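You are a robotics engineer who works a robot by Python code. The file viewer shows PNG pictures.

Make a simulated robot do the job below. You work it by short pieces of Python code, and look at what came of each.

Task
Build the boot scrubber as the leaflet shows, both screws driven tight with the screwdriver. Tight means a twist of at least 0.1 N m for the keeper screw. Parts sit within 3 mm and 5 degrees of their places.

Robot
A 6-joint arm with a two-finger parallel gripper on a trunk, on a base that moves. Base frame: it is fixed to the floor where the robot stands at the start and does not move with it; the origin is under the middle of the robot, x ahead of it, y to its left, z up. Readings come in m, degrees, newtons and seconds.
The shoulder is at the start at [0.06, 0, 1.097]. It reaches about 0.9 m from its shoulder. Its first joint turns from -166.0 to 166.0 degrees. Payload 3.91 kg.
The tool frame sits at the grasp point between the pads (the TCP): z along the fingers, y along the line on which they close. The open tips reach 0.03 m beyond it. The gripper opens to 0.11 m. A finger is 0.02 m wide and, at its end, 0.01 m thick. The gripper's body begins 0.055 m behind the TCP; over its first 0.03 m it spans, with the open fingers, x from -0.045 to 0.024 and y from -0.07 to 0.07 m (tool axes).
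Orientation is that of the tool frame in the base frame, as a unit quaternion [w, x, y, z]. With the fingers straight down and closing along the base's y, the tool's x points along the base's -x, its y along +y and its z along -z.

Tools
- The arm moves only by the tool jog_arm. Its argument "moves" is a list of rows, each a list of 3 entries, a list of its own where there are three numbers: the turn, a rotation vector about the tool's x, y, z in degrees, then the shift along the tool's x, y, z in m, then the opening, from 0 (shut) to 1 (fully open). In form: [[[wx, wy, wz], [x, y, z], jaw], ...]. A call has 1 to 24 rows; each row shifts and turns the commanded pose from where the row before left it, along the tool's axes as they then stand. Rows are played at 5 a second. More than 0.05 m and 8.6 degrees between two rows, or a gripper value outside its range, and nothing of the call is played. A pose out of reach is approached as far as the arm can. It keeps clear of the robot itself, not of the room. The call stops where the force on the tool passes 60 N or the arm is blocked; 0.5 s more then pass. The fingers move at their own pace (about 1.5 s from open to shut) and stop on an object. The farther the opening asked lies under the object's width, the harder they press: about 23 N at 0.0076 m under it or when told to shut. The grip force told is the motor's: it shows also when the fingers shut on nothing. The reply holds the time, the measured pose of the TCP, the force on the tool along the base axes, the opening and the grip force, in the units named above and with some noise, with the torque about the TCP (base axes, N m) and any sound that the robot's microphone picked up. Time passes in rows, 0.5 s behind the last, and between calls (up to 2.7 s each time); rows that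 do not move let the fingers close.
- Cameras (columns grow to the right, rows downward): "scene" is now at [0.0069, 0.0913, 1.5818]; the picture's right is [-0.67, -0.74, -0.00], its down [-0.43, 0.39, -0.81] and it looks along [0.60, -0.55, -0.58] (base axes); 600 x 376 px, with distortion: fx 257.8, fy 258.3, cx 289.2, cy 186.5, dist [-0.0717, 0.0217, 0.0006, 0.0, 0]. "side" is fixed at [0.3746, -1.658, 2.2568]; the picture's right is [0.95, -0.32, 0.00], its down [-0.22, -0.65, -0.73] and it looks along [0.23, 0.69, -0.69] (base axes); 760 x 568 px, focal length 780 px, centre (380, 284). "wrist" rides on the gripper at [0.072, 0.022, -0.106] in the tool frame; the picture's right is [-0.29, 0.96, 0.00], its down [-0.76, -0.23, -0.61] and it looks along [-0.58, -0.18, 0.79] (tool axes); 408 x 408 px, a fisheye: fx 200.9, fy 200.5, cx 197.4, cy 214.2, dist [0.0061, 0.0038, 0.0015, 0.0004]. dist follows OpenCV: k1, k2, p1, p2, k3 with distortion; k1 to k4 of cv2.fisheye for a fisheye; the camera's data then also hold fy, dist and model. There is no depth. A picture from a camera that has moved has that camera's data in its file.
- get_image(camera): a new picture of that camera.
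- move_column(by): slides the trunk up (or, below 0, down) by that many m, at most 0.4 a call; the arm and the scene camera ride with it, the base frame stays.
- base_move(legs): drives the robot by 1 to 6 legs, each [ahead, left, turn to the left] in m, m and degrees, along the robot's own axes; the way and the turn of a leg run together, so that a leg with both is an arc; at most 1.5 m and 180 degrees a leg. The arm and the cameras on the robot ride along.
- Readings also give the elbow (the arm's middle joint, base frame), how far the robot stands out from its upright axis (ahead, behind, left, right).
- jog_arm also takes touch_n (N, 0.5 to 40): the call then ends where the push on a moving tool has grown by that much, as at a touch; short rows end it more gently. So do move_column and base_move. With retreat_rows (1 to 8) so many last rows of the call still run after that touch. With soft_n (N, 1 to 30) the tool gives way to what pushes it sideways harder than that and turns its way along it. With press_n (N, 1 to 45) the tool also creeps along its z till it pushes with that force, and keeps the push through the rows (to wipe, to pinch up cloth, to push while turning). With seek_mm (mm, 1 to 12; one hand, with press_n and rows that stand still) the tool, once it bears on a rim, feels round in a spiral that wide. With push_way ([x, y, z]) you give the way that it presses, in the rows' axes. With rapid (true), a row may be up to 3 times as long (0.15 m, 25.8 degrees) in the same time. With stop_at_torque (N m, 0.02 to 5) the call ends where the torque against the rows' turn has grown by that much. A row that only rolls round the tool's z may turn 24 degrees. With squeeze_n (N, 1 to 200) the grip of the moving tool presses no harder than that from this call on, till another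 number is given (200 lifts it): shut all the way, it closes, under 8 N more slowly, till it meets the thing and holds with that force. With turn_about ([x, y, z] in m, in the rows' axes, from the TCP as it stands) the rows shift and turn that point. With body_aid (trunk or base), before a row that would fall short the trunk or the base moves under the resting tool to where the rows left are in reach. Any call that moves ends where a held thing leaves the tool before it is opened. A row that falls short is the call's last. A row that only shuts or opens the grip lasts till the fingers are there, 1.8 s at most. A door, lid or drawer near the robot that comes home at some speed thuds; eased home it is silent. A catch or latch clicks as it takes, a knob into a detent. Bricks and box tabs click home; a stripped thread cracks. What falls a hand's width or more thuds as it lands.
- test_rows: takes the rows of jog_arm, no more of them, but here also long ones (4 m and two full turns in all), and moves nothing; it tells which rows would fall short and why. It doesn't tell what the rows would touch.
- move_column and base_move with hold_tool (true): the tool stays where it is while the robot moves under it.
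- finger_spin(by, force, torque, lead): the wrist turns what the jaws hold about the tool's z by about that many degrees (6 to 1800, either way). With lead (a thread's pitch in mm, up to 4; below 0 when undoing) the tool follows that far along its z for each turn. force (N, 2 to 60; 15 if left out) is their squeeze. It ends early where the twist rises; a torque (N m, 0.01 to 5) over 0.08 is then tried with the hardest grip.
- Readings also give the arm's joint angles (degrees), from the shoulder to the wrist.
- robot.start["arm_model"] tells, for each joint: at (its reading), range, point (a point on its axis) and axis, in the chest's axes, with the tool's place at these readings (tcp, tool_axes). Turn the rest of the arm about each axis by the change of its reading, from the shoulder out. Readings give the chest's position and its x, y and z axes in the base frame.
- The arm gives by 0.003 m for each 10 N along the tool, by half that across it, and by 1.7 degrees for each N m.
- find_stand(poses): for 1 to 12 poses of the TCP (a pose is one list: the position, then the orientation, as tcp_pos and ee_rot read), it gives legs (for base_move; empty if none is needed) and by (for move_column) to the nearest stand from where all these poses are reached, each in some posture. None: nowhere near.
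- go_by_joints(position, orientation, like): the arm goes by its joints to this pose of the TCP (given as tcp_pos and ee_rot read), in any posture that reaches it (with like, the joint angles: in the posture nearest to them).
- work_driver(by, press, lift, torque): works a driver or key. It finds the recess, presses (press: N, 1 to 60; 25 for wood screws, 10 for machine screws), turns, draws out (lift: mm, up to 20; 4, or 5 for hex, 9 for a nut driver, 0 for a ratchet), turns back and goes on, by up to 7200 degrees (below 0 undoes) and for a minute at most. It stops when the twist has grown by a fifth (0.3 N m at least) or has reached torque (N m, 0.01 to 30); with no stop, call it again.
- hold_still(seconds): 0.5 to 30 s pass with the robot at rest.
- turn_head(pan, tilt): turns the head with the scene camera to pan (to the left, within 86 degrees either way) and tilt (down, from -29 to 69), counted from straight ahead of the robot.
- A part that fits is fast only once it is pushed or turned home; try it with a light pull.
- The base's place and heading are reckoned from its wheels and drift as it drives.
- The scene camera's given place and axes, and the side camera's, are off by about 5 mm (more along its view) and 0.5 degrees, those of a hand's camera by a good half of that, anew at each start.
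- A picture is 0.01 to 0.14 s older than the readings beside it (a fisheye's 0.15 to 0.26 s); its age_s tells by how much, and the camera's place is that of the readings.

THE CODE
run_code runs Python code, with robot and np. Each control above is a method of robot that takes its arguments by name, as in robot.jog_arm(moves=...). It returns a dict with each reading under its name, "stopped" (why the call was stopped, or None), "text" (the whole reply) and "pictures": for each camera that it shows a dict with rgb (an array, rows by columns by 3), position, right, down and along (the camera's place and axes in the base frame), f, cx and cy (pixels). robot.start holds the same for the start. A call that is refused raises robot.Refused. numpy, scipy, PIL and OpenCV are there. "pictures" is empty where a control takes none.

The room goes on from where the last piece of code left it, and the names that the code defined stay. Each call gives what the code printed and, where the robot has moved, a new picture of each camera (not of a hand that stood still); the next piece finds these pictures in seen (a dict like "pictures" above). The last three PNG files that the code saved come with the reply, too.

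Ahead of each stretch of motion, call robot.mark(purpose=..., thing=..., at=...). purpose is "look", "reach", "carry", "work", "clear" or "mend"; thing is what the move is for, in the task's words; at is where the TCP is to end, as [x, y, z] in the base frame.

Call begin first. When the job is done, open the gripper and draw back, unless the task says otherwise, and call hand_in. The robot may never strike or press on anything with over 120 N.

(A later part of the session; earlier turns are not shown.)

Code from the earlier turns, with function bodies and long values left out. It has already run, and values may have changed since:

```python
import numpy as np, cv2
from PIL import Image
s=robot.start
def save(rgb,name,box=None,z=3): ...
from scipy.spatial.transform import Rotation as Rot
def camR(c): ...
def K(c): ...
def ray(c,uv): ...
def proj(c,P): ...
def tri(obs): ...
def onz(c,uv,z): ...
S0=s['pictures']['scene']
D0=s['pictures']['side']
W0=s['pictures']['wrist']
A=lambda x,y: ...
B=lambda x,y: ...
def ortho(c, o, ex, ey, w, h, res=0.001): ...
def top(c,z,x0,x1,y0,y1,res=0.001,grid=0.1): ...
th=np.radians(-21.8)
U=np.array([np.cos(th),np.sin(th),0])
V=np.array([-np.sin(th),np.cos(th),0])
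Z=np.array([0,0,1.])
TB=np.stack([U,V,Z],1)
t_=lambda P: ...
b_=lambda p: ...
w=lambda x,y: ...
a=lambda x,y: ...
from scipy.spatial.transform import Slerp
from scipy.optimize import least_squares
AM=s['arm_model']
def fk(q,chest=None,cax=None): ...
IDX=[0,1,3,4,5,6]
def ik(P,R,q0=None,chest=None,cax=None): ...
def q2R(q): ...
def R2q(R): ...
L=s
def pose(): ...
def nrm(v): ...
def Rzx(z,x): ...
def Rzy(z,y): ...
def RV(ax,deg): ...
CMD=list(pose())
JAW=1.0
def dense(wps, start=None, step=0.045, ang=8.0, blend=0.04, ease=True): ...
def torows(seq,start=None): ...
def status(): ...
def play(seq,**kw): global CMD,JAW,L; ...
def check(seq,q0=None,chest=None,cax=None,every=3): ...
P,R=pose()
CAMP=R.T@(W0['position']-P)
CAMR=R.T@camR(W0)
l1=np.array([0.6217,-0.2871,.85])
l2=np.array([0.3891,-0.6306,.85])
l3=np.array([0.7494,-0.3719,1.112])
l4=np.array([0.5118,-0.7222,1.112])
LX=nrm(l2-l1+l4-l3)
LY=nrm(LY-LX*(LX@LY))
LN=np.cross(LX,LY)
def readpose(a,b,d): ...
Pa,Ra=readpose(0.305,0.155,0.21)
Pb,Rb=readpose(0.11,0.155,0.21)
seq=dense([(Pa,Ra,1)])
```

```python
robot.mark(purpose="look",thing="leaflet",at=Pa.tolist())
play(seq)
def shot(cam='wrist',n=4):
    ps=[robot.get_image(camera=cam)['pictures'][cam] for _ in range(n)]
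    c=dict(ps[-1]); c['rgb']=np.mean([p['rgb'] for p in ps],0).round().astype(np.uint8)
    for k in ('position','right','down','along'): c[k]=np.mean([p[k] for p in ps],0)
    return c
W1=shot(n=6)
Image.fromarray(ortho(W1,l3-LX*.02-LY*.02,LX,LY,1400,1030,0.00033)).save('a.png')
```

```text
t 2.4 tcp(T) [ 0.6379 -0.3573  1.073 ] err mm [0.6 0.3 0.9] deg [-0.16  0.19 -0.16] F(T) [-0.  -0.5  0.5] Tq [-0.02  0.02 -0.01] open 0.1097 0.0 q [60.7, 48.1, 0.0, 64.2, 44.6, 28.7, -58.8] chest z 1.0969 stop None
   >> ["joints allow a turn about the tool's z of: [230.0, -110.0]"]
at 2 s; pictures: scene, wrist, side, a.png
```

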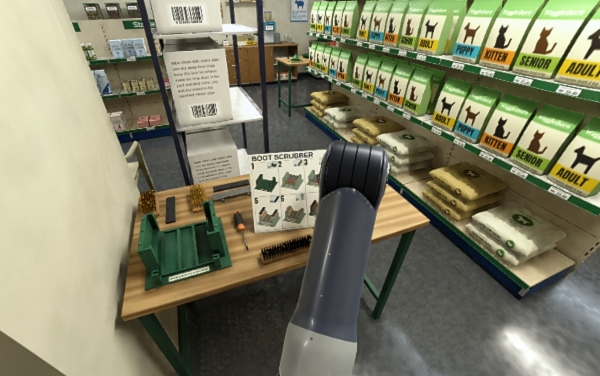

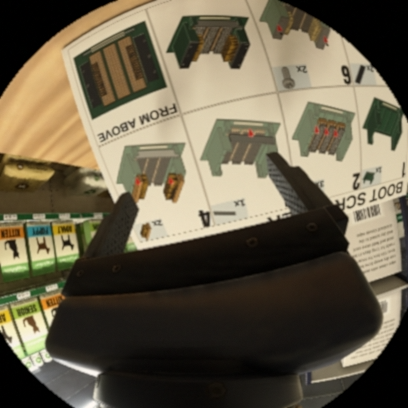

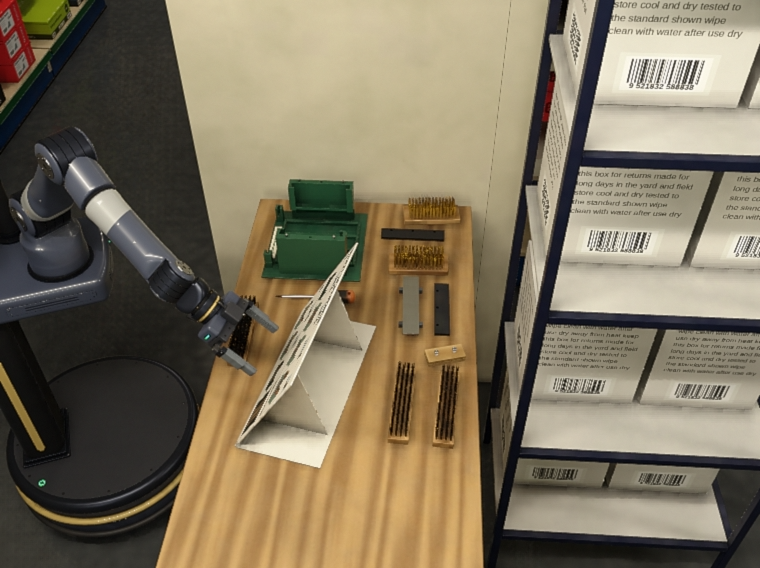

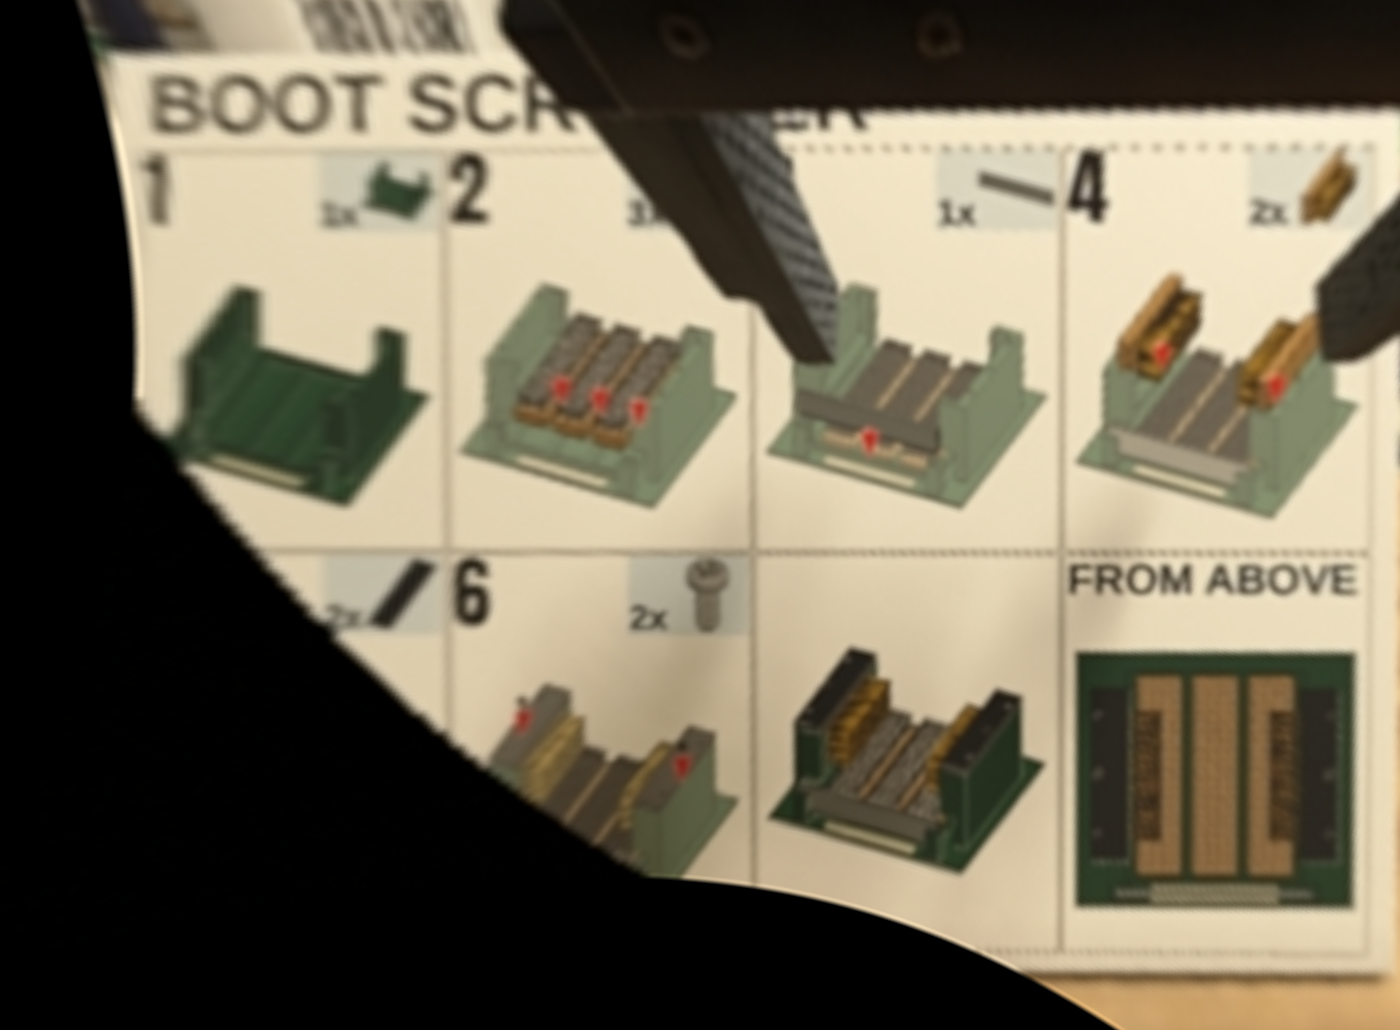

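```python
W1=shot(n=10)
def sharp(im,s=3,k=1.0):
    b=cv2.GaussianBlur(im.astype(np.float32),(0,0),s); return np.clip(im+(im-b)*k,0,255).astype(np.uint8)
def gam(im,g=0.7): return (255*(im/255.)**g).astype(np.uint8)
Image.fromarray(gam(sharp(ortho(W1,l3+LX*.22+LY*.16,LX,LY,1400,900,0.00015),7))).save('a.png')
Image.fromarray(gam(sharp(ortho(W1,l3+LX*.22+LY*.02,LX,LY,1400,900,0.00015),7))).save('b.png')
S1=shot('scene',10); D1=shot('side',10)
save(gam(sharp(D1['rgb'],1,0.8)),'c.png',(250,170,480,380),6)
```

```text
at 2 s; pictures: a.png, b.png, c.png
```

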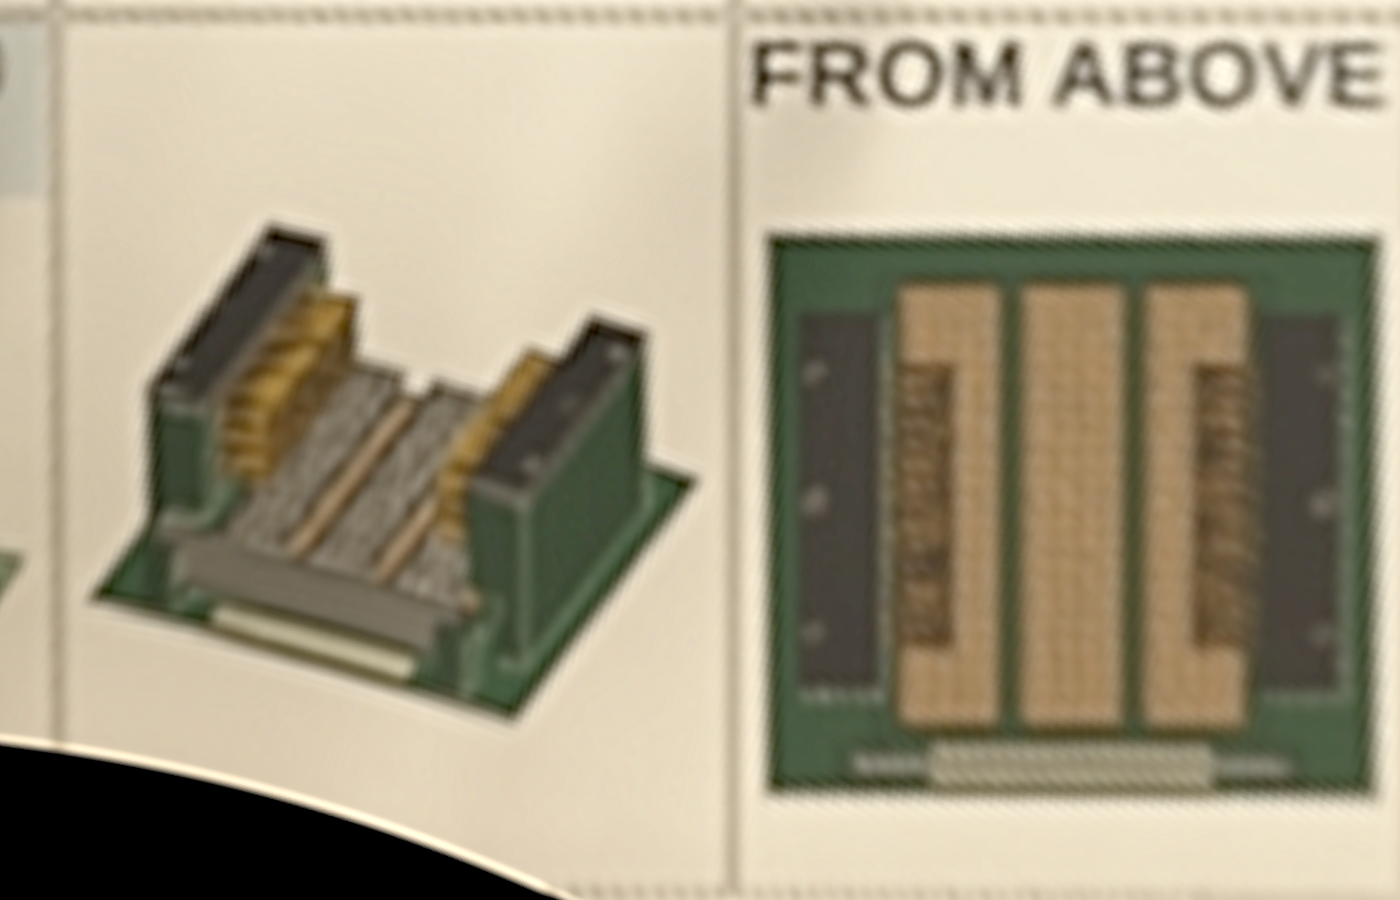

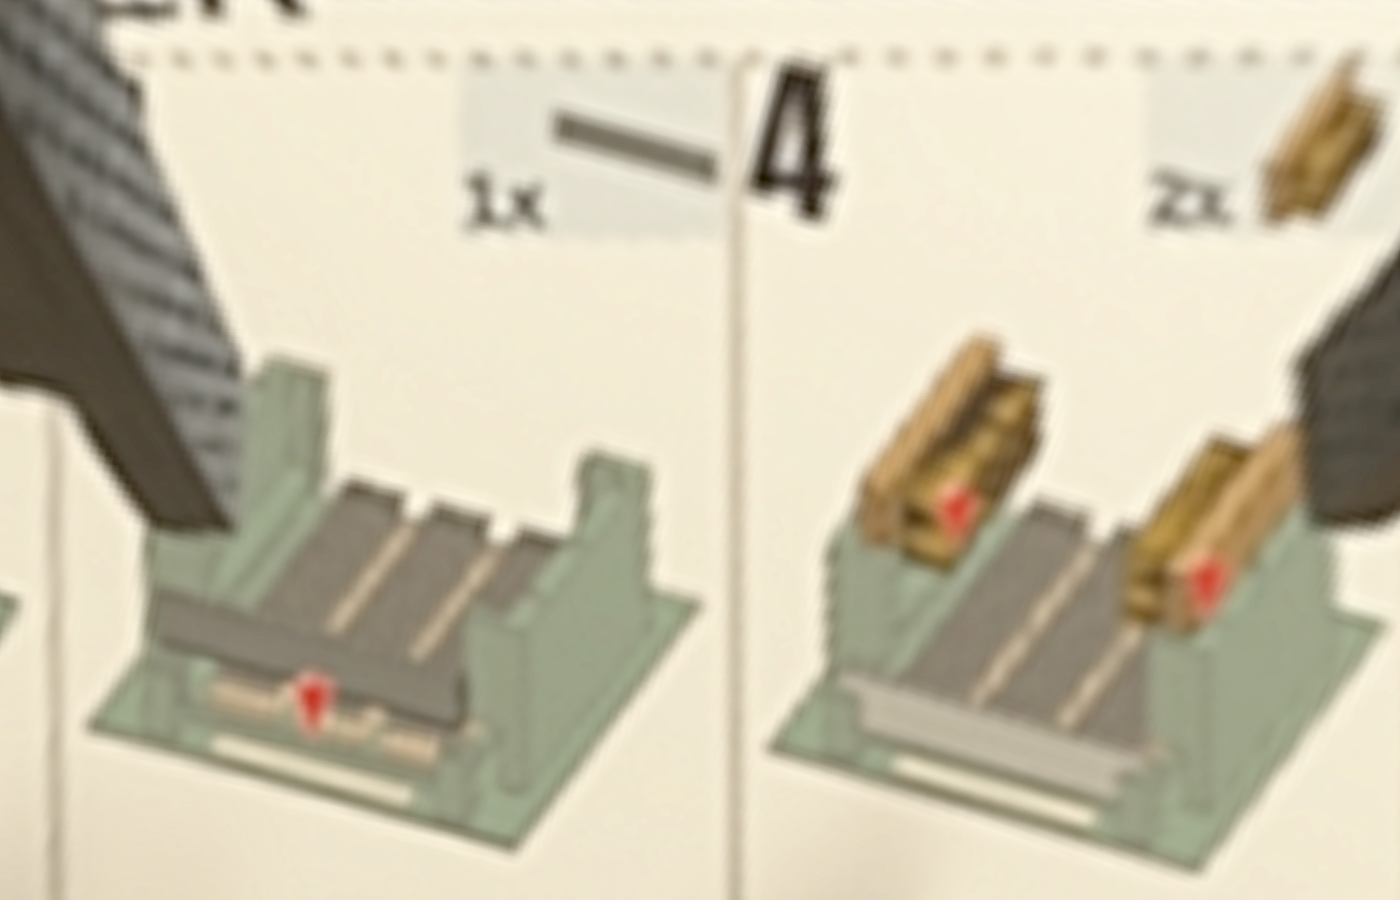

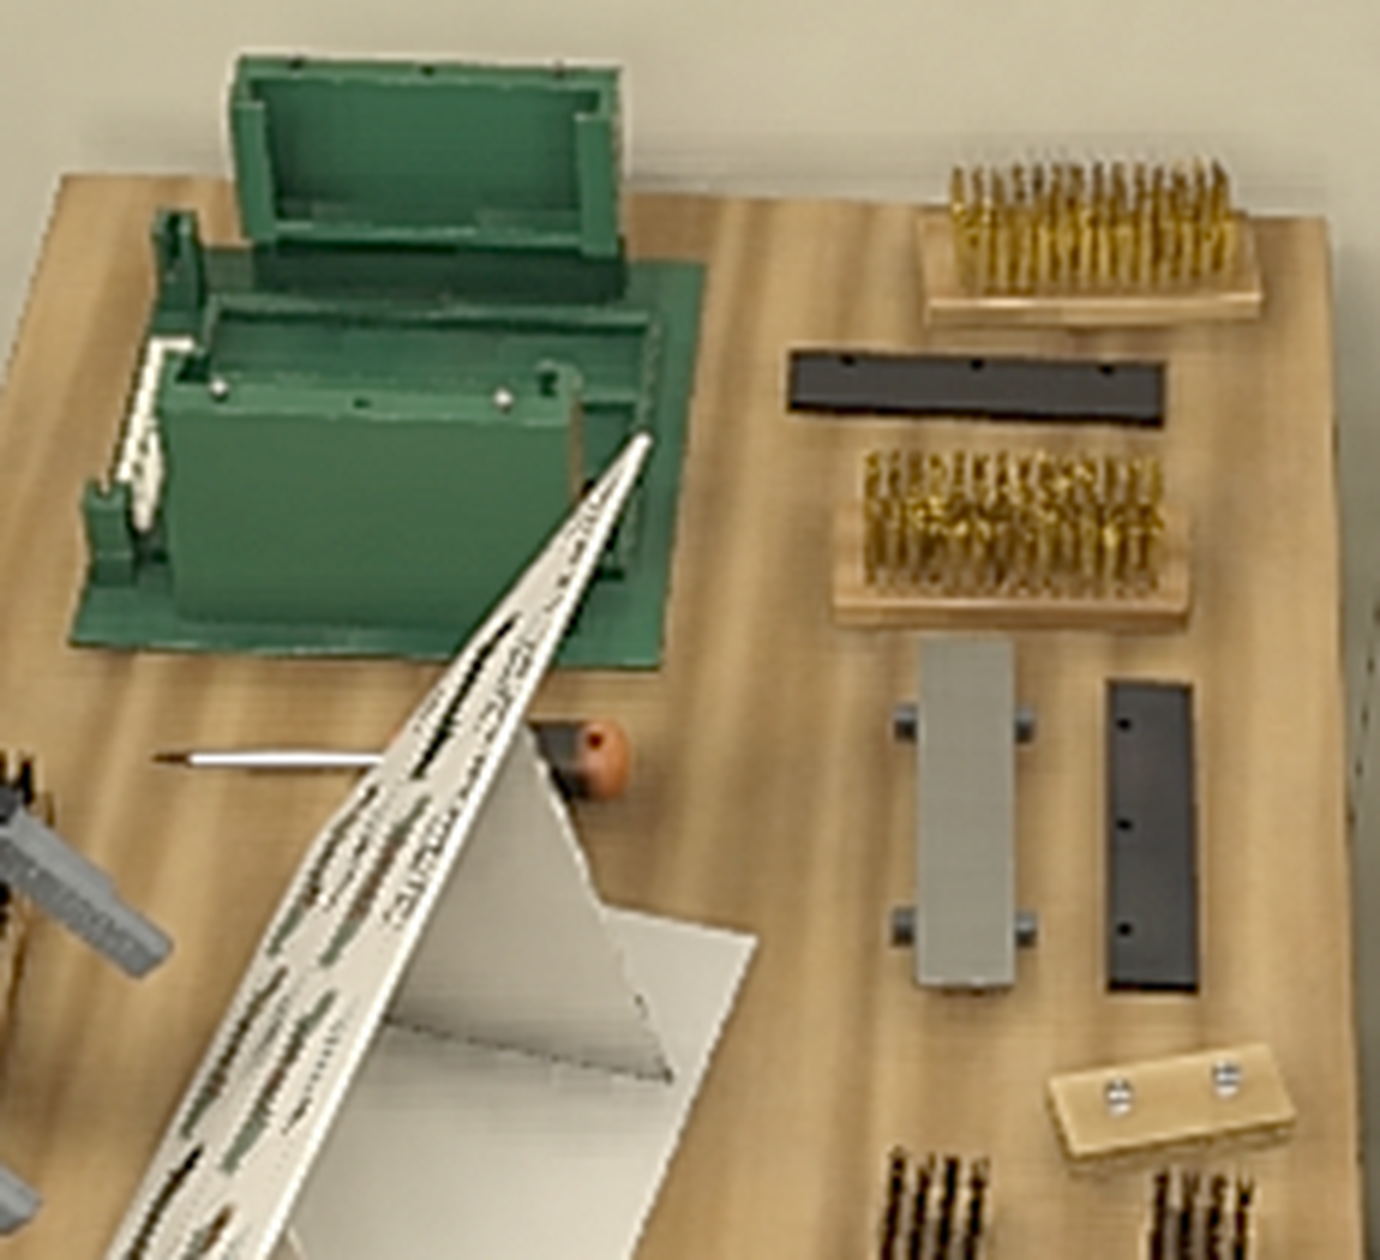

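```python
def zoom(c,box,z,name=None,g=0.7,sh=0.8,pts=None,lines=None,ticks=True):
    im=c['rgb']; x0,y0,x1,y1=[int(round(v)) for v in box]
    if sh: im=sharp(im,1,sh)
    im=gam(im,g)
    M=np.array([[z,0,-x0*z],[0,z,-y0*z]],float)   # zoomed = z*(px-x0)
    out=cv2.warpAffine(im,M,(int((x1-x0)*z),int((y1-y0)*z)),flags=cv2.INTER_CUBIC)
    if pts is not None:
        for p in np.atleast_2d(pts):
            q=(proj(c,p)-[x0,y0])*z; cv2.circle(out,(int(round(q[0])),int(round(q[1]))),3,(255,0,255),-1)
    if lines is not None:
        for ln in lines:
            ln=np.array(ln); pp=np.concatenate([np.linspace(ln[i],ln[i+1],12) for i in range(len(ln)-1)])
            q=(proj(c,pp)-[x0,y0])*z; cv2.polylines(out,[np.round(q*8).astype(np.int32)],False,(255,0,255),1,cv2.LINE_AA,3)
    if name: Image.fromarray(out).save(name)
    f=lambda x,y:(x0+x/z,y0+y/z); f.img=out
    return f
zs=zoom(S1,(130,175,260,300),10,'a.png',g=0.6)
zd=zoom(D1,(255,170,385,290),11,'b.png',g=0.6)
zg=zoom(D1,(160,260,290,390),9,'c.png',g=0.6)
```

```text
at 2 s; pictures: a.png, b.png, c.png
```

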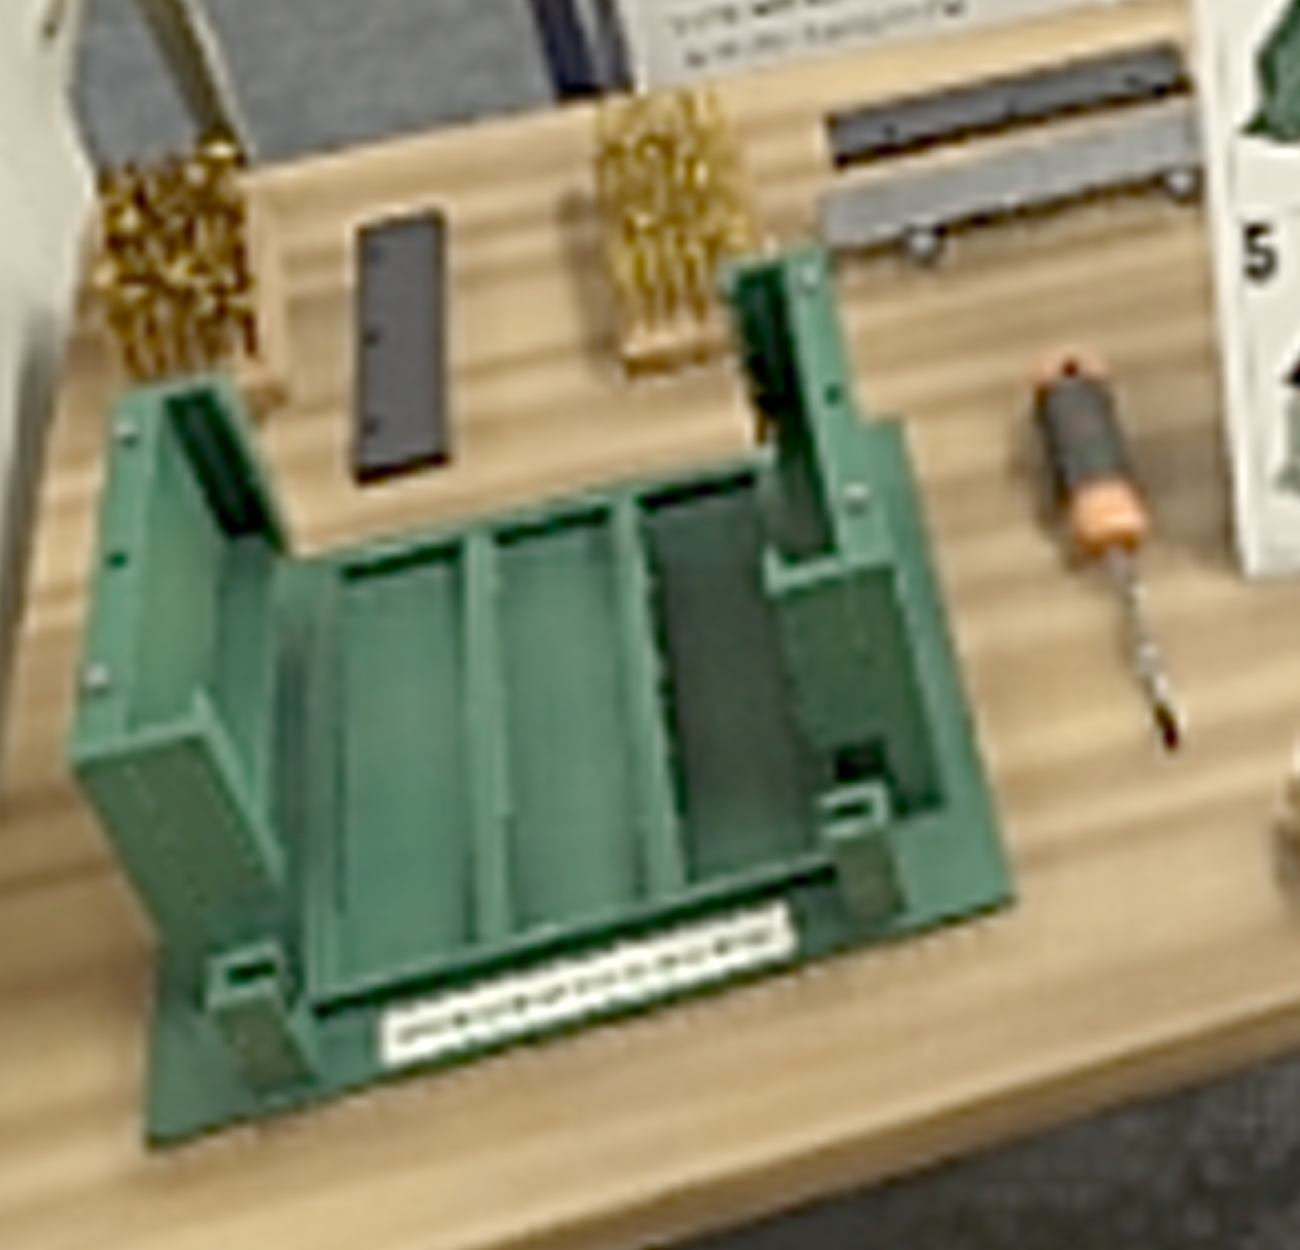

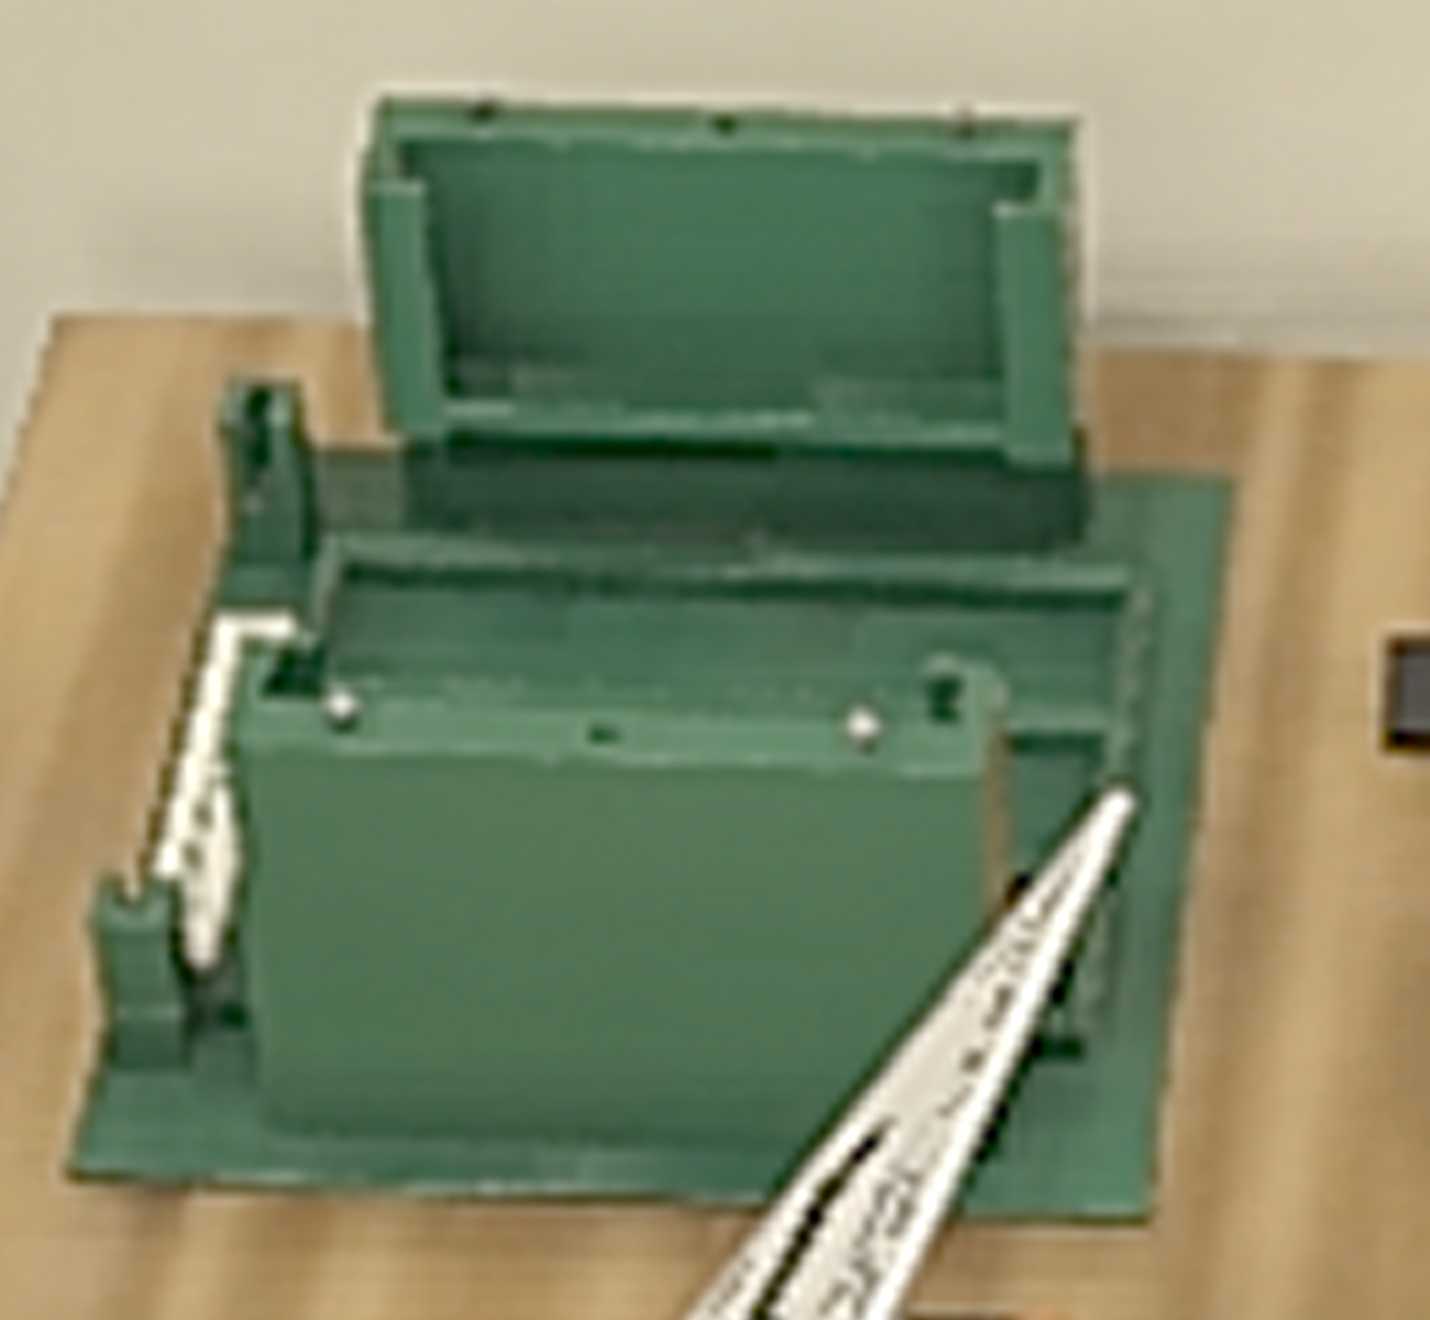

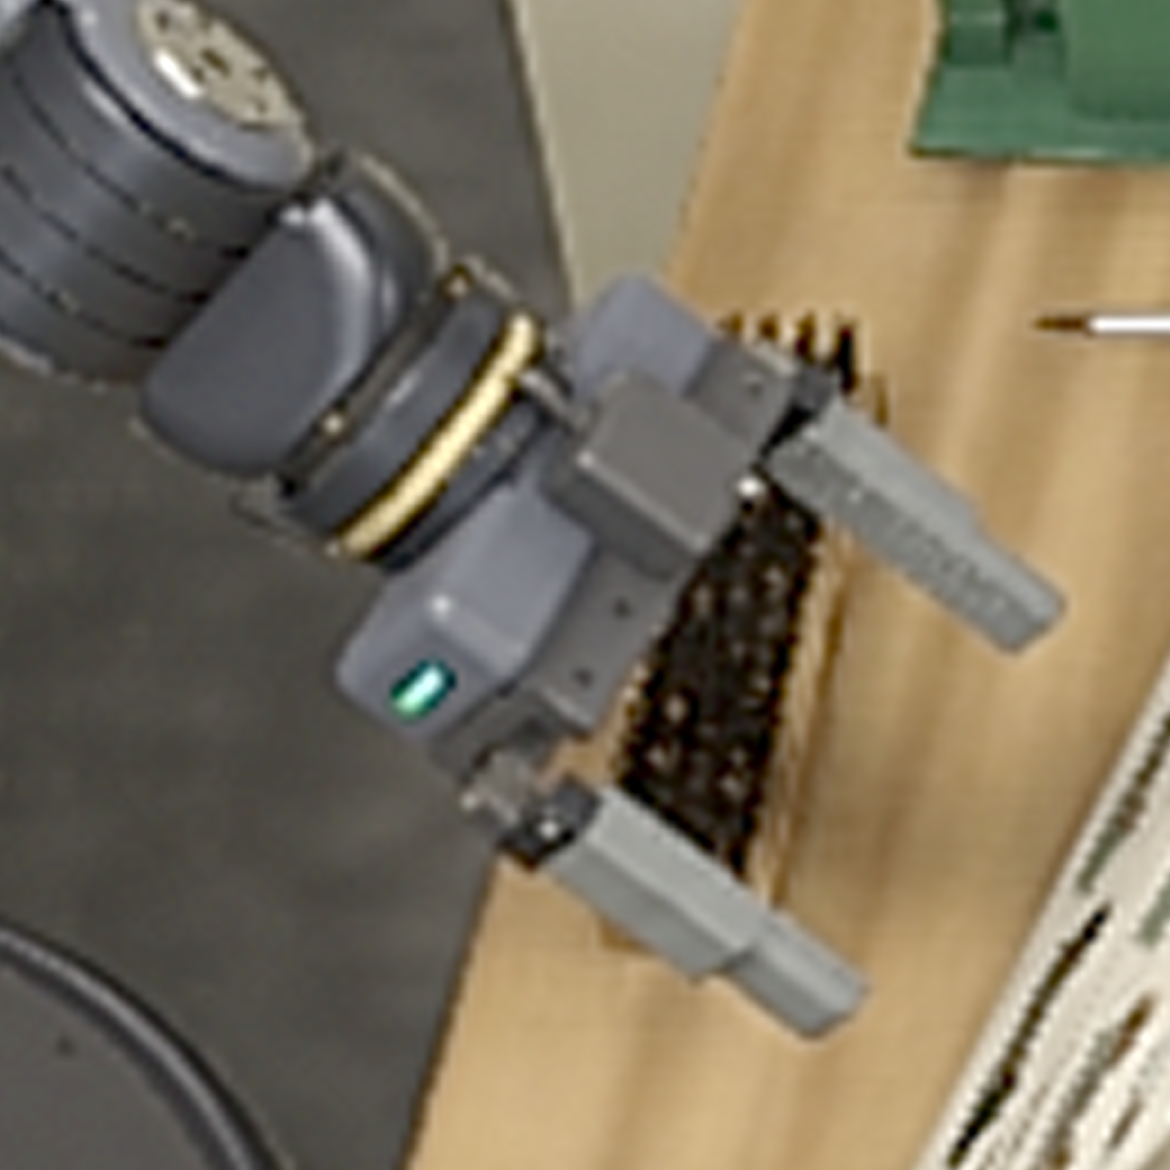

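```python
pairs={'Lpin f':((97,678),(485,110)),'Lhole':((117,558),(724,124)),'Lpin b':((126,433),(965,122)),
'Rpin f':((853,495),(341,705)),'Rhole':((832,392),(602,734)),'Rpin b':((809,274),(861,724)),
'L top fo':((75,757),(378,100)),'L top bo':((117,395),(1075,120)),'L top fi':((208,728),(372,190)),'L top bi':((225,375),(1060,210)),
'R top fo':((893,560),(235,745)),'R top bo':((822,245),(985,775)),'R top fi':((772,590),(250,640)),
'R bot fo':((945,803),(265,1125)),
'plate FR':((1015,900),(68,1175)),'plate BR':((903,420),(1150,1217)),
'Lpost fo':((213,1003),(225,382)),'Lpost bo':((210,958),(298,382)),'Rpost fo':((888,820),(95,925)),'Rpost bo':((880,783),(170,925)),'Rpost bot':((905,912),(108,1068)),
'rim FL':((305,995),(325,540))}
for n,(a,b) in pairs.items():
    P,e=tri([(S1,zs(*a)),(D1,zd(*b))]); print(n,t_(P),e)
C=lambda x,y:(250+(x+.5)/6-.5,170+(y+.5)/6-.5)
for n,a,b in [('blade fl',(828,250),(920,638)),('blade bl',(822,205),(1012,638)),('rod',(925,245),(893,722)),('kA fl',(355,470),(790,350)),('kA fr',(450,455),(788,408)),('kA bl',(358,225),(1167,362)),('kA h1',(373,428),(848,360)),('kA h2',(373,338),(977,364)),('kB h1',(888,132),(1123,722)),('kB h2',(1012,106),(1123,824)),('kB h3',(1133,82),(1123,929)),('sideA fr top',(285,385),(925,298)),('sideA fr bot',(288,402),(927,323)),('sideB fl top',(622,345),(840,500)),('sd tip',(1172,745),(152,757)),('sd hole',(1070,368),(595,740))]:
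    P,e=tri([(S1,zs(*a)),(D1,C(*b))]); print(n,t_(P),e)
```

```text
Lpin f [0.6374 0.3368 0.9835] [array([-0.6, -0.5]), array([-0.4,  0.8])]
Lhole [0.6969 0.3372 0.9803] [array([-0.8, -0.6]), array([-0.5,  1.1])]
Lpin b [0.7576 0.3379 0.9833] [array([-0.7, -0.6]), array([-0.4,  1. ])]
Rpin f [0.6355 0.1014 0.986 ] [array([-0.6, -0.5]), array([-0.6,  0.9])]
Rhole [0.6958 0.1014 0.9806] [array([-0.5, -0.4]), array([-0.5,  0.8])]
Rpin b [0.7562 0.1008 0.9872] [array([-0.4, -0.4]), array([-0.4,  0.7])]
L top fo [0.609  0.3423 0.9807] [array([-0.8, -0.6]), array([-0.5,  1. ])]
L top bo [0.7845 0.3441 0.9804] [array([-0.7, -0.6]), array([-0.5,  1.1])]
L top fi [0.6118 0.3059 0.9782] [array([-1.1, -0.9]), array([-0.8,  1.5])]
L top bi [0.7838 0.3078 0.9794] [array([-0.7, -0.6]), array([-0.5,  1.1])]
R top fo [0.6106 0.094  0.9779] [array([-0.8, -0.7]), array([-0.8,  1.2])]
R top bo [0.7848 0.0946 0.978 ] [array([-0.5, -0.4]), array([-0.5,  0.9])]
R top fi [0.6088 0.1323 0.9785] [array([-0.6, -0.5]), array([-0.6,  0.9])]
R bot fo [0.6073 0.0948 0.8593] [array([-0.5, -0.4]), array([-0.6,  0.8])]
plate FR [0.5615 0.0793 0.8545] [array([-0.6, -0.5]), array([-0.7,  0.9])]
plate BR [0.821  0.0792 0.8539] [array([-0.7, -0.5]), array([-0.8,  1.2])]
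Lpost fo [0.5663 0.3232 0.905 ] [array([-0.6, -0.5]), array([-0.5,  0.8])]
Lpost bo [0.5849 0.325  0.9046] [array([-0.6, -0.5]), array([-0.5,  0.8])]
Rpost fo [0.5676 0.1135 0.9044] [array([-0.6, -0.5]), array([-0.7,  0.9])]
Rpost bo [0.5851 0.1141 0.904 ] [array([-0.8, -0.6]), array([-0.8,  1.1])]
Rpost bot [0.5661 0.1151 0.8577] [array([-0.4, -0.4]), array([-0.5,  0.6])]
rim FL [0.5915 0.3068 0.868 ] [array([-0.5, -0.4]), array([-0.4,  0.7])]
blade fl [0.9342 0.0941 0.8635] [array([-0.5, -0.5]), array([-0.6,  1.1])]
blade bl [0.9732 0.094  0.8628] [array([-0.9, -0.8]), array([-1.1,  1.9])]
rod [0.9259 0.0504 0.8579] [array([-0., -0.]), array([-0. ,  0.1])]
kA fl [0.866  0.2974 0.8559] [array([-0.5, -0.4]), array([-0.5,  1. ])]
kA fr [0.8672 0.2607 0.8514] [array([-0.5, -0.4]), array([-0.5,  0.9])]
kA bl [1.0426 0.2994 0.8547] [array([-0.6, -0.5]), array([-0.5,  1.2])]
kA h1 [0.8931 0.2916 0.8548] [array([-0.7, -0.6]), array([-0.6,  1.3])]
kA h2 [0.9537 0.2917 0.8554] [array([-0.6, -0.5]), array([-0.6,  1.2])]
kB h1 [1.0238 0.0549 0.8567] [array([-0.3, -0.3]), array([-0.4,  0.8])]
kB h2 [ 1.0244 -0.0055  0.8559] [array([-0.2, -0.2]), array([-0.3,  0.6])]
kB h3 [ 1.0249 -0.0655  0.8549] [array([-0.2, -0.2]), array([-0.3,  0.6])]
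sideA fr top [0.927  0.327  0.8629] [array([-1. , -0.9]), array([-0.9,  1.9])]
sideA fr bot [0.9292 0.3279 0.8497] [array([-0.6, -0.5]), array([-0.5,  1.1])]
sideB fl top [0.8958 0.1848 0.8643] [array([-0.2, -0.2]), array([-0.2,  0.5])]
sd tip [0.6091 0.0123 0.8541] [array([-0.4, -0.3]), array([-0.5,  0.6])]
sd hole [0.8    0.0088 0.8775] [array([-0.5, -0.4]), array([-0.6,  0.9])]
at 2 s; pictures: none, as the robot has not moved
```

```python
z1=zoom(S1,(250,228,322,272),18,'a.png',g=0.6)
z2=zoom(D0,(215,285,275,375),13,'b.png',g=0.6)
z3=zoom(D1,(375,335,475,455),10,'c.png',g=0.6)
```

```text
at 2 s; pictures: a.png, b.png, c.png
```

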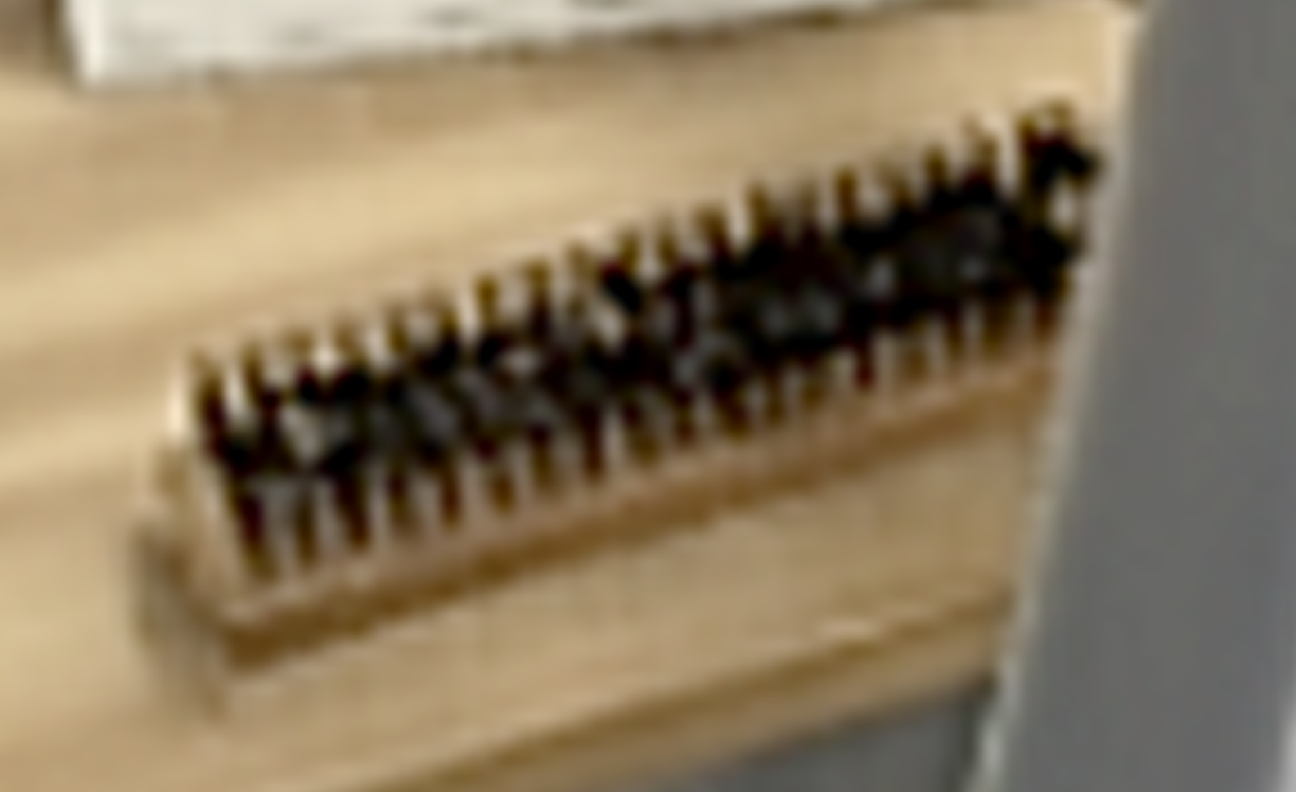

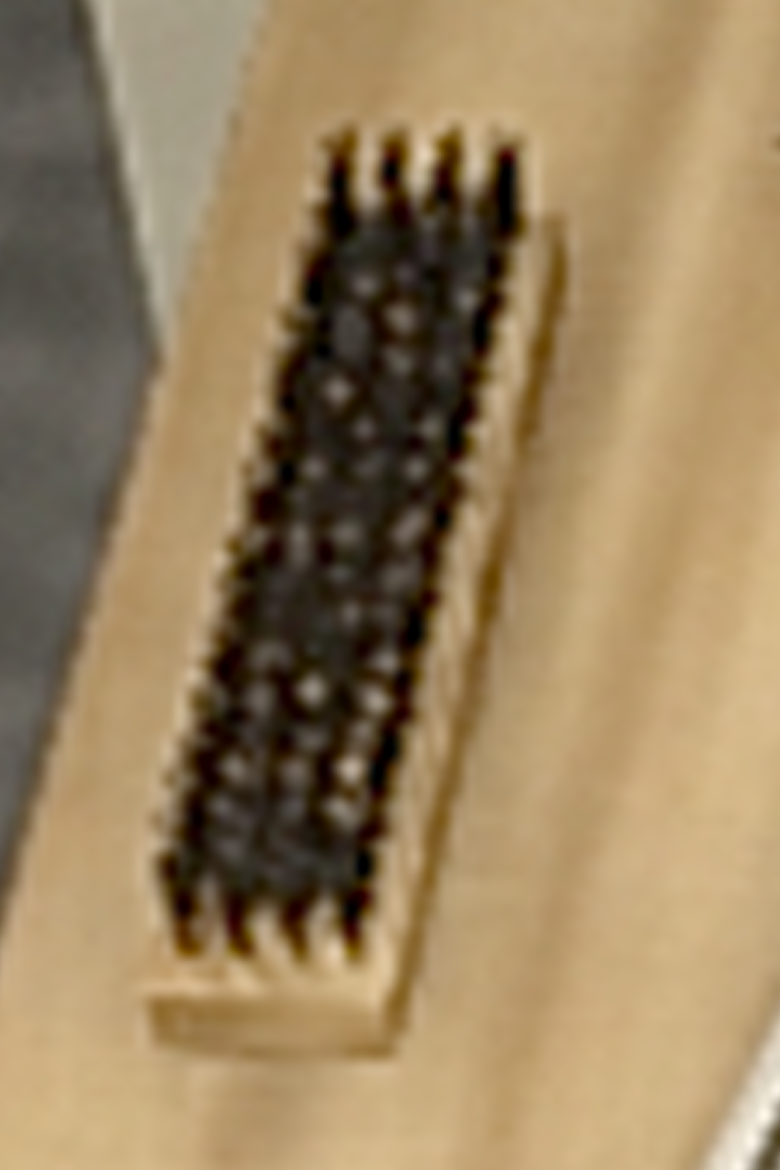

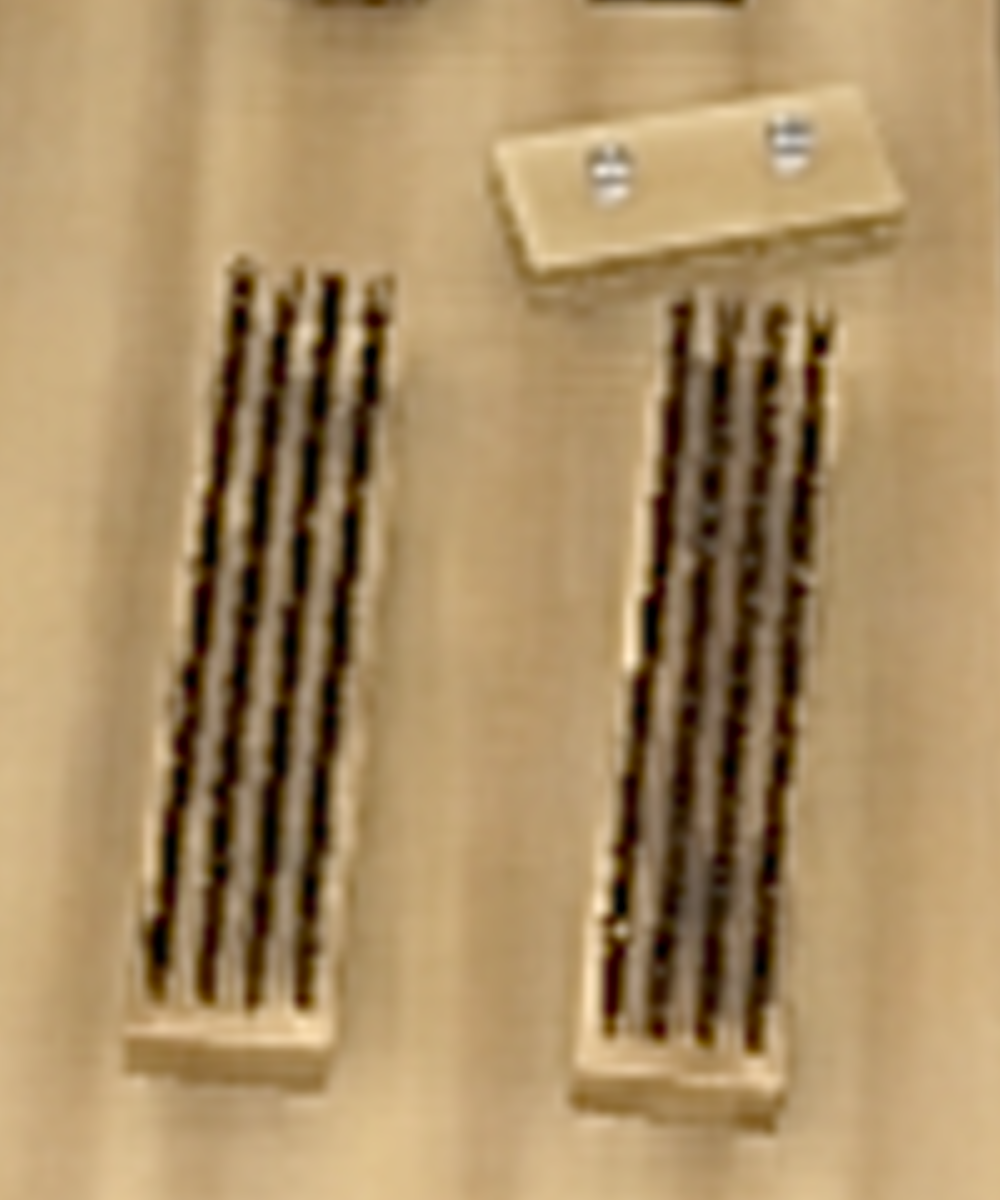

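```python
def T(c,uv,z): return t_(onz(c,uv,z))
print('tuft top back-left',*[t_(x) if i==0 else x for i,x in enumerate(tri([(S1,z1(200,355)),(D0,z2(505,135))]))])
print('tuft top back-right',*[t_(x) if i==0 else x for i,x in enumerate(tri([(S1,z1(1050,105)),(D0,z2(345,830))]))])
print('block top back-left',*[t_(x) if i==0 else x for i,x in enumerate(tri([(S1,z1(148,455)),(D0,z2(555,215))]))])
print('bot FL',T(S1,z1(232,668),.85),'top FL',T(S1,z1(215,625),.865))
print('bot FR',T(D0,z2(152,1050),.85),'bot BR',T(D0,z2(395,1056),.85),'top FR',T(D0,z2(147,997),.865),'top BR',T(D0,z2(388,1003),.865))
for n,uv,z in [('b1 bot f',(125,1072),.85),('b1 bot b',(327,1087),.85),('b1 top f',(125,1030),.865),('b1 top b',(333,1045),.865),('b1 tuft f',(240,262),.895),('b1 tuft b',(380,280),.895),('b2 bot f',(572,1105),.85),('b2 bot b',(777,1128),.85),('b2 top f',(575,1065),.865),('b2 tuft f',(683,297),.895),('b2 tuft b',(822,310),.895),('scr1',(610,170),.875),('scr2',(790,142),.875)]:
    print(n,T(D1,z3(*uv),z))
# rack
for n,a_,b_2 in [('rack shelf corner',(178,129),(549,316))]:
    print(n,*[t_(x) if i==0 else x for i,x in enumerate(tri([(S1,a_),(D1,b_2)]))])
print('rack near post',*[t_(x) if i==0 else x for i,x in enumerate(tri([(S1,(263,118)),(D1,(549,316))]))])
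```

```text
tuft top back-left [ 0.5661 -0.0302  0.8939] [array([-0.5, -0.4]), array([-0.7,  0.7])]
tuft top back-right [ 0.5685 -0.209   0.8944] [array([-0.6, -0.4]), array([-0.9,  0.8])]
block top back-left [ 0.5711 -0.0195  0.8628] [array([-0.3, -0.3]), array([-0.4,  0.5])]
bot FL [ 0.5247 -0.0237  0.85  ] top FL [ 0.524  -0.0212  0.865 ]
bot FR [ 0.5322 -0.2225  0.85  ] bot BR [ 0.5765 -0.2213  0.85  ] top FR [ 0.5334 -0.2228  0.865 ] top BR [ 0.5771 -0.2216  0.865 ]
b1 bot f [ 0.9219 -0.4156  0.85  ]
b1 bot b [ 0.9655 -0.4169  0.85  ]
b1 top f [ 0.9218 -0.4154  0.865 ]
b1 top b [ 0.9664 -0.4166  0.865 ]
b1 tuft f [ 0.9381 -0.2234  0.895 ]
b1 tuft b [ 0.9703 -0.227   0.895 ]
b2 bot f [ 1.0182 -0.4185  0.85  ]
b2 bot b [ 1.0622 -0.4218  0.85  ]
b2 top f [ 1.0182 -0.4187  0.865 ]
b2 tuft f [ 1.0396 -0.228   0.895 ]
b2 tuft b [ 1.0712 -0.23    0.895 ]
scr1 [ 1.0235 -0.1726  0.875 ]
scr2 [ 1.0659 -0.1613  0.875 ]
rack shelf corner [1.3428 0.097  0.9377] [array([22.5, 16.9]), array([ 15.2, -54.7])]
rack near post [ 1.2495 -0.2442  1.0832] [array([-0.1, -0.1]), array([-0.2,  0.4])]
at 2 s; pictures: none, as the robot has not moved
```

```python
def Rdown(xdeg):  # tool vertical, tool x at this bench azimuth (0 = away from robot, 90 = left)
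    a=np.radians(xdeg); return Rzx(-Z,U*np.cos(a)+V*np.sin(a))
Rg=Rdown(92); Pg=b_([0.551,-0.122,0.965])
seq=dense([(Pg,Rg,0.62)]); 
seq=dense([(b_([0.555,-0.14,1.02]),Slerp([0,1],Rot.from_matrix([CMD[1],Rg]))(0.85).as_matrix(),0.68),(Pg,Rg,0.62)])
check(seq)
robot.mark(purpose="reach",thing="floor brush",at=b_([0.551,-0.122,0.905]).tolist())
play(seq)
W2=shot(n=6)
def ttop(c,z,u0,u1,v0,v1,res=0.0005,grid=0.02,g=0.75,name=None):
    im=gam(ortho(c,b_([u1,v1,z]),-V,-U,int((v1-v0)/res),int((u1-u0)/res),res),g).copy()
    if grid:
      for x in np.arange(np.ceil(u0/grid)*grid,u1,grid):
        r=int(round((u1-x)/res)); cv2.line(im,(0,r),(12,r),(0,255,255),1); cv2.putText(im,'%.2f'%x,(14,r+4),0,0.4,(255,0,0),1)
      for y in np.arange(np.ceil(v0/grid)*grid,v1,grid):
        r=int(round((v1-y)/res)); cv2.line(im,(r,0),(r,12),(0,255,255),1); cv2.putText(im,'%.2f'%y,(r-15,24),0,0.4,(255,0,0),1)
    if name: Image.fromarray(im).save(name)
    f=lambda x,y:np.array([u1-y*res,v1-x*res,z]); f.img=im; return f
f=ttop(W2,0.865,0.47,0.65,-0.26,0.04,0.00025,name='a.png')
```

```text
0 tcp [ 0.633 -0.346  1.069] q [ 59.  47.   0.  67.  40.  27. -51.] e 0.0 elbow [ 0.251 -0.128  1.368] wrist [ 0.486 -0.308  1.207]
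3 tcp [ 0.609 -0.282  1.054] q [52. 41.  0. 74.  7. 29.  2.] e 0.0 elbow [ 0.246 -0.087  1.39 ] wrist [ 0.498 -0.232  1.219]
6 tcp [ 0.584 -0.218  1.039] q [45. 39.  0. 76. -7. 41. 37.] e 0.0 elbow [ 0.248 -0.059  1.398] wrist [ 0.516 -0.172  1.226]
9 tcp [ 0.561 -0.155  1.022] q [39. 40.  0. 76. -6. 55. 59.] e 0.0 elbow [ 0.256 -0.041  1.396] wrist [ 0.533 -0.129  1.223]
12 tcp [ 0.551 -0.122  0.965] q [38. 46.  0. 75. -0. 59. 72.] e 0.0 elbow [ 0.29  -0.046  1.37 ] wrist [ 0.551 -0.122  1.17 ]
t 6.4 tcp(T) [ 0.5496 -0.1212  0.9669] err mm [-1.4  0.8  1.9] deg [ 0.25 -0.03  0.26] F(T) [ 0.  -0.3  0.3] Tq [-0.   -0.02 -0.02] open 0.068 0.1 q [38.1, 45.9, 0.0, 75.0, 0.2, 59.0, 71.5] chest z 1.0966 stop None
   >> ["joints allow a turn about the tool's z of: [100.0, -240.0]"]
at 6 s; pictures: scene, wrist, side, a.png
```

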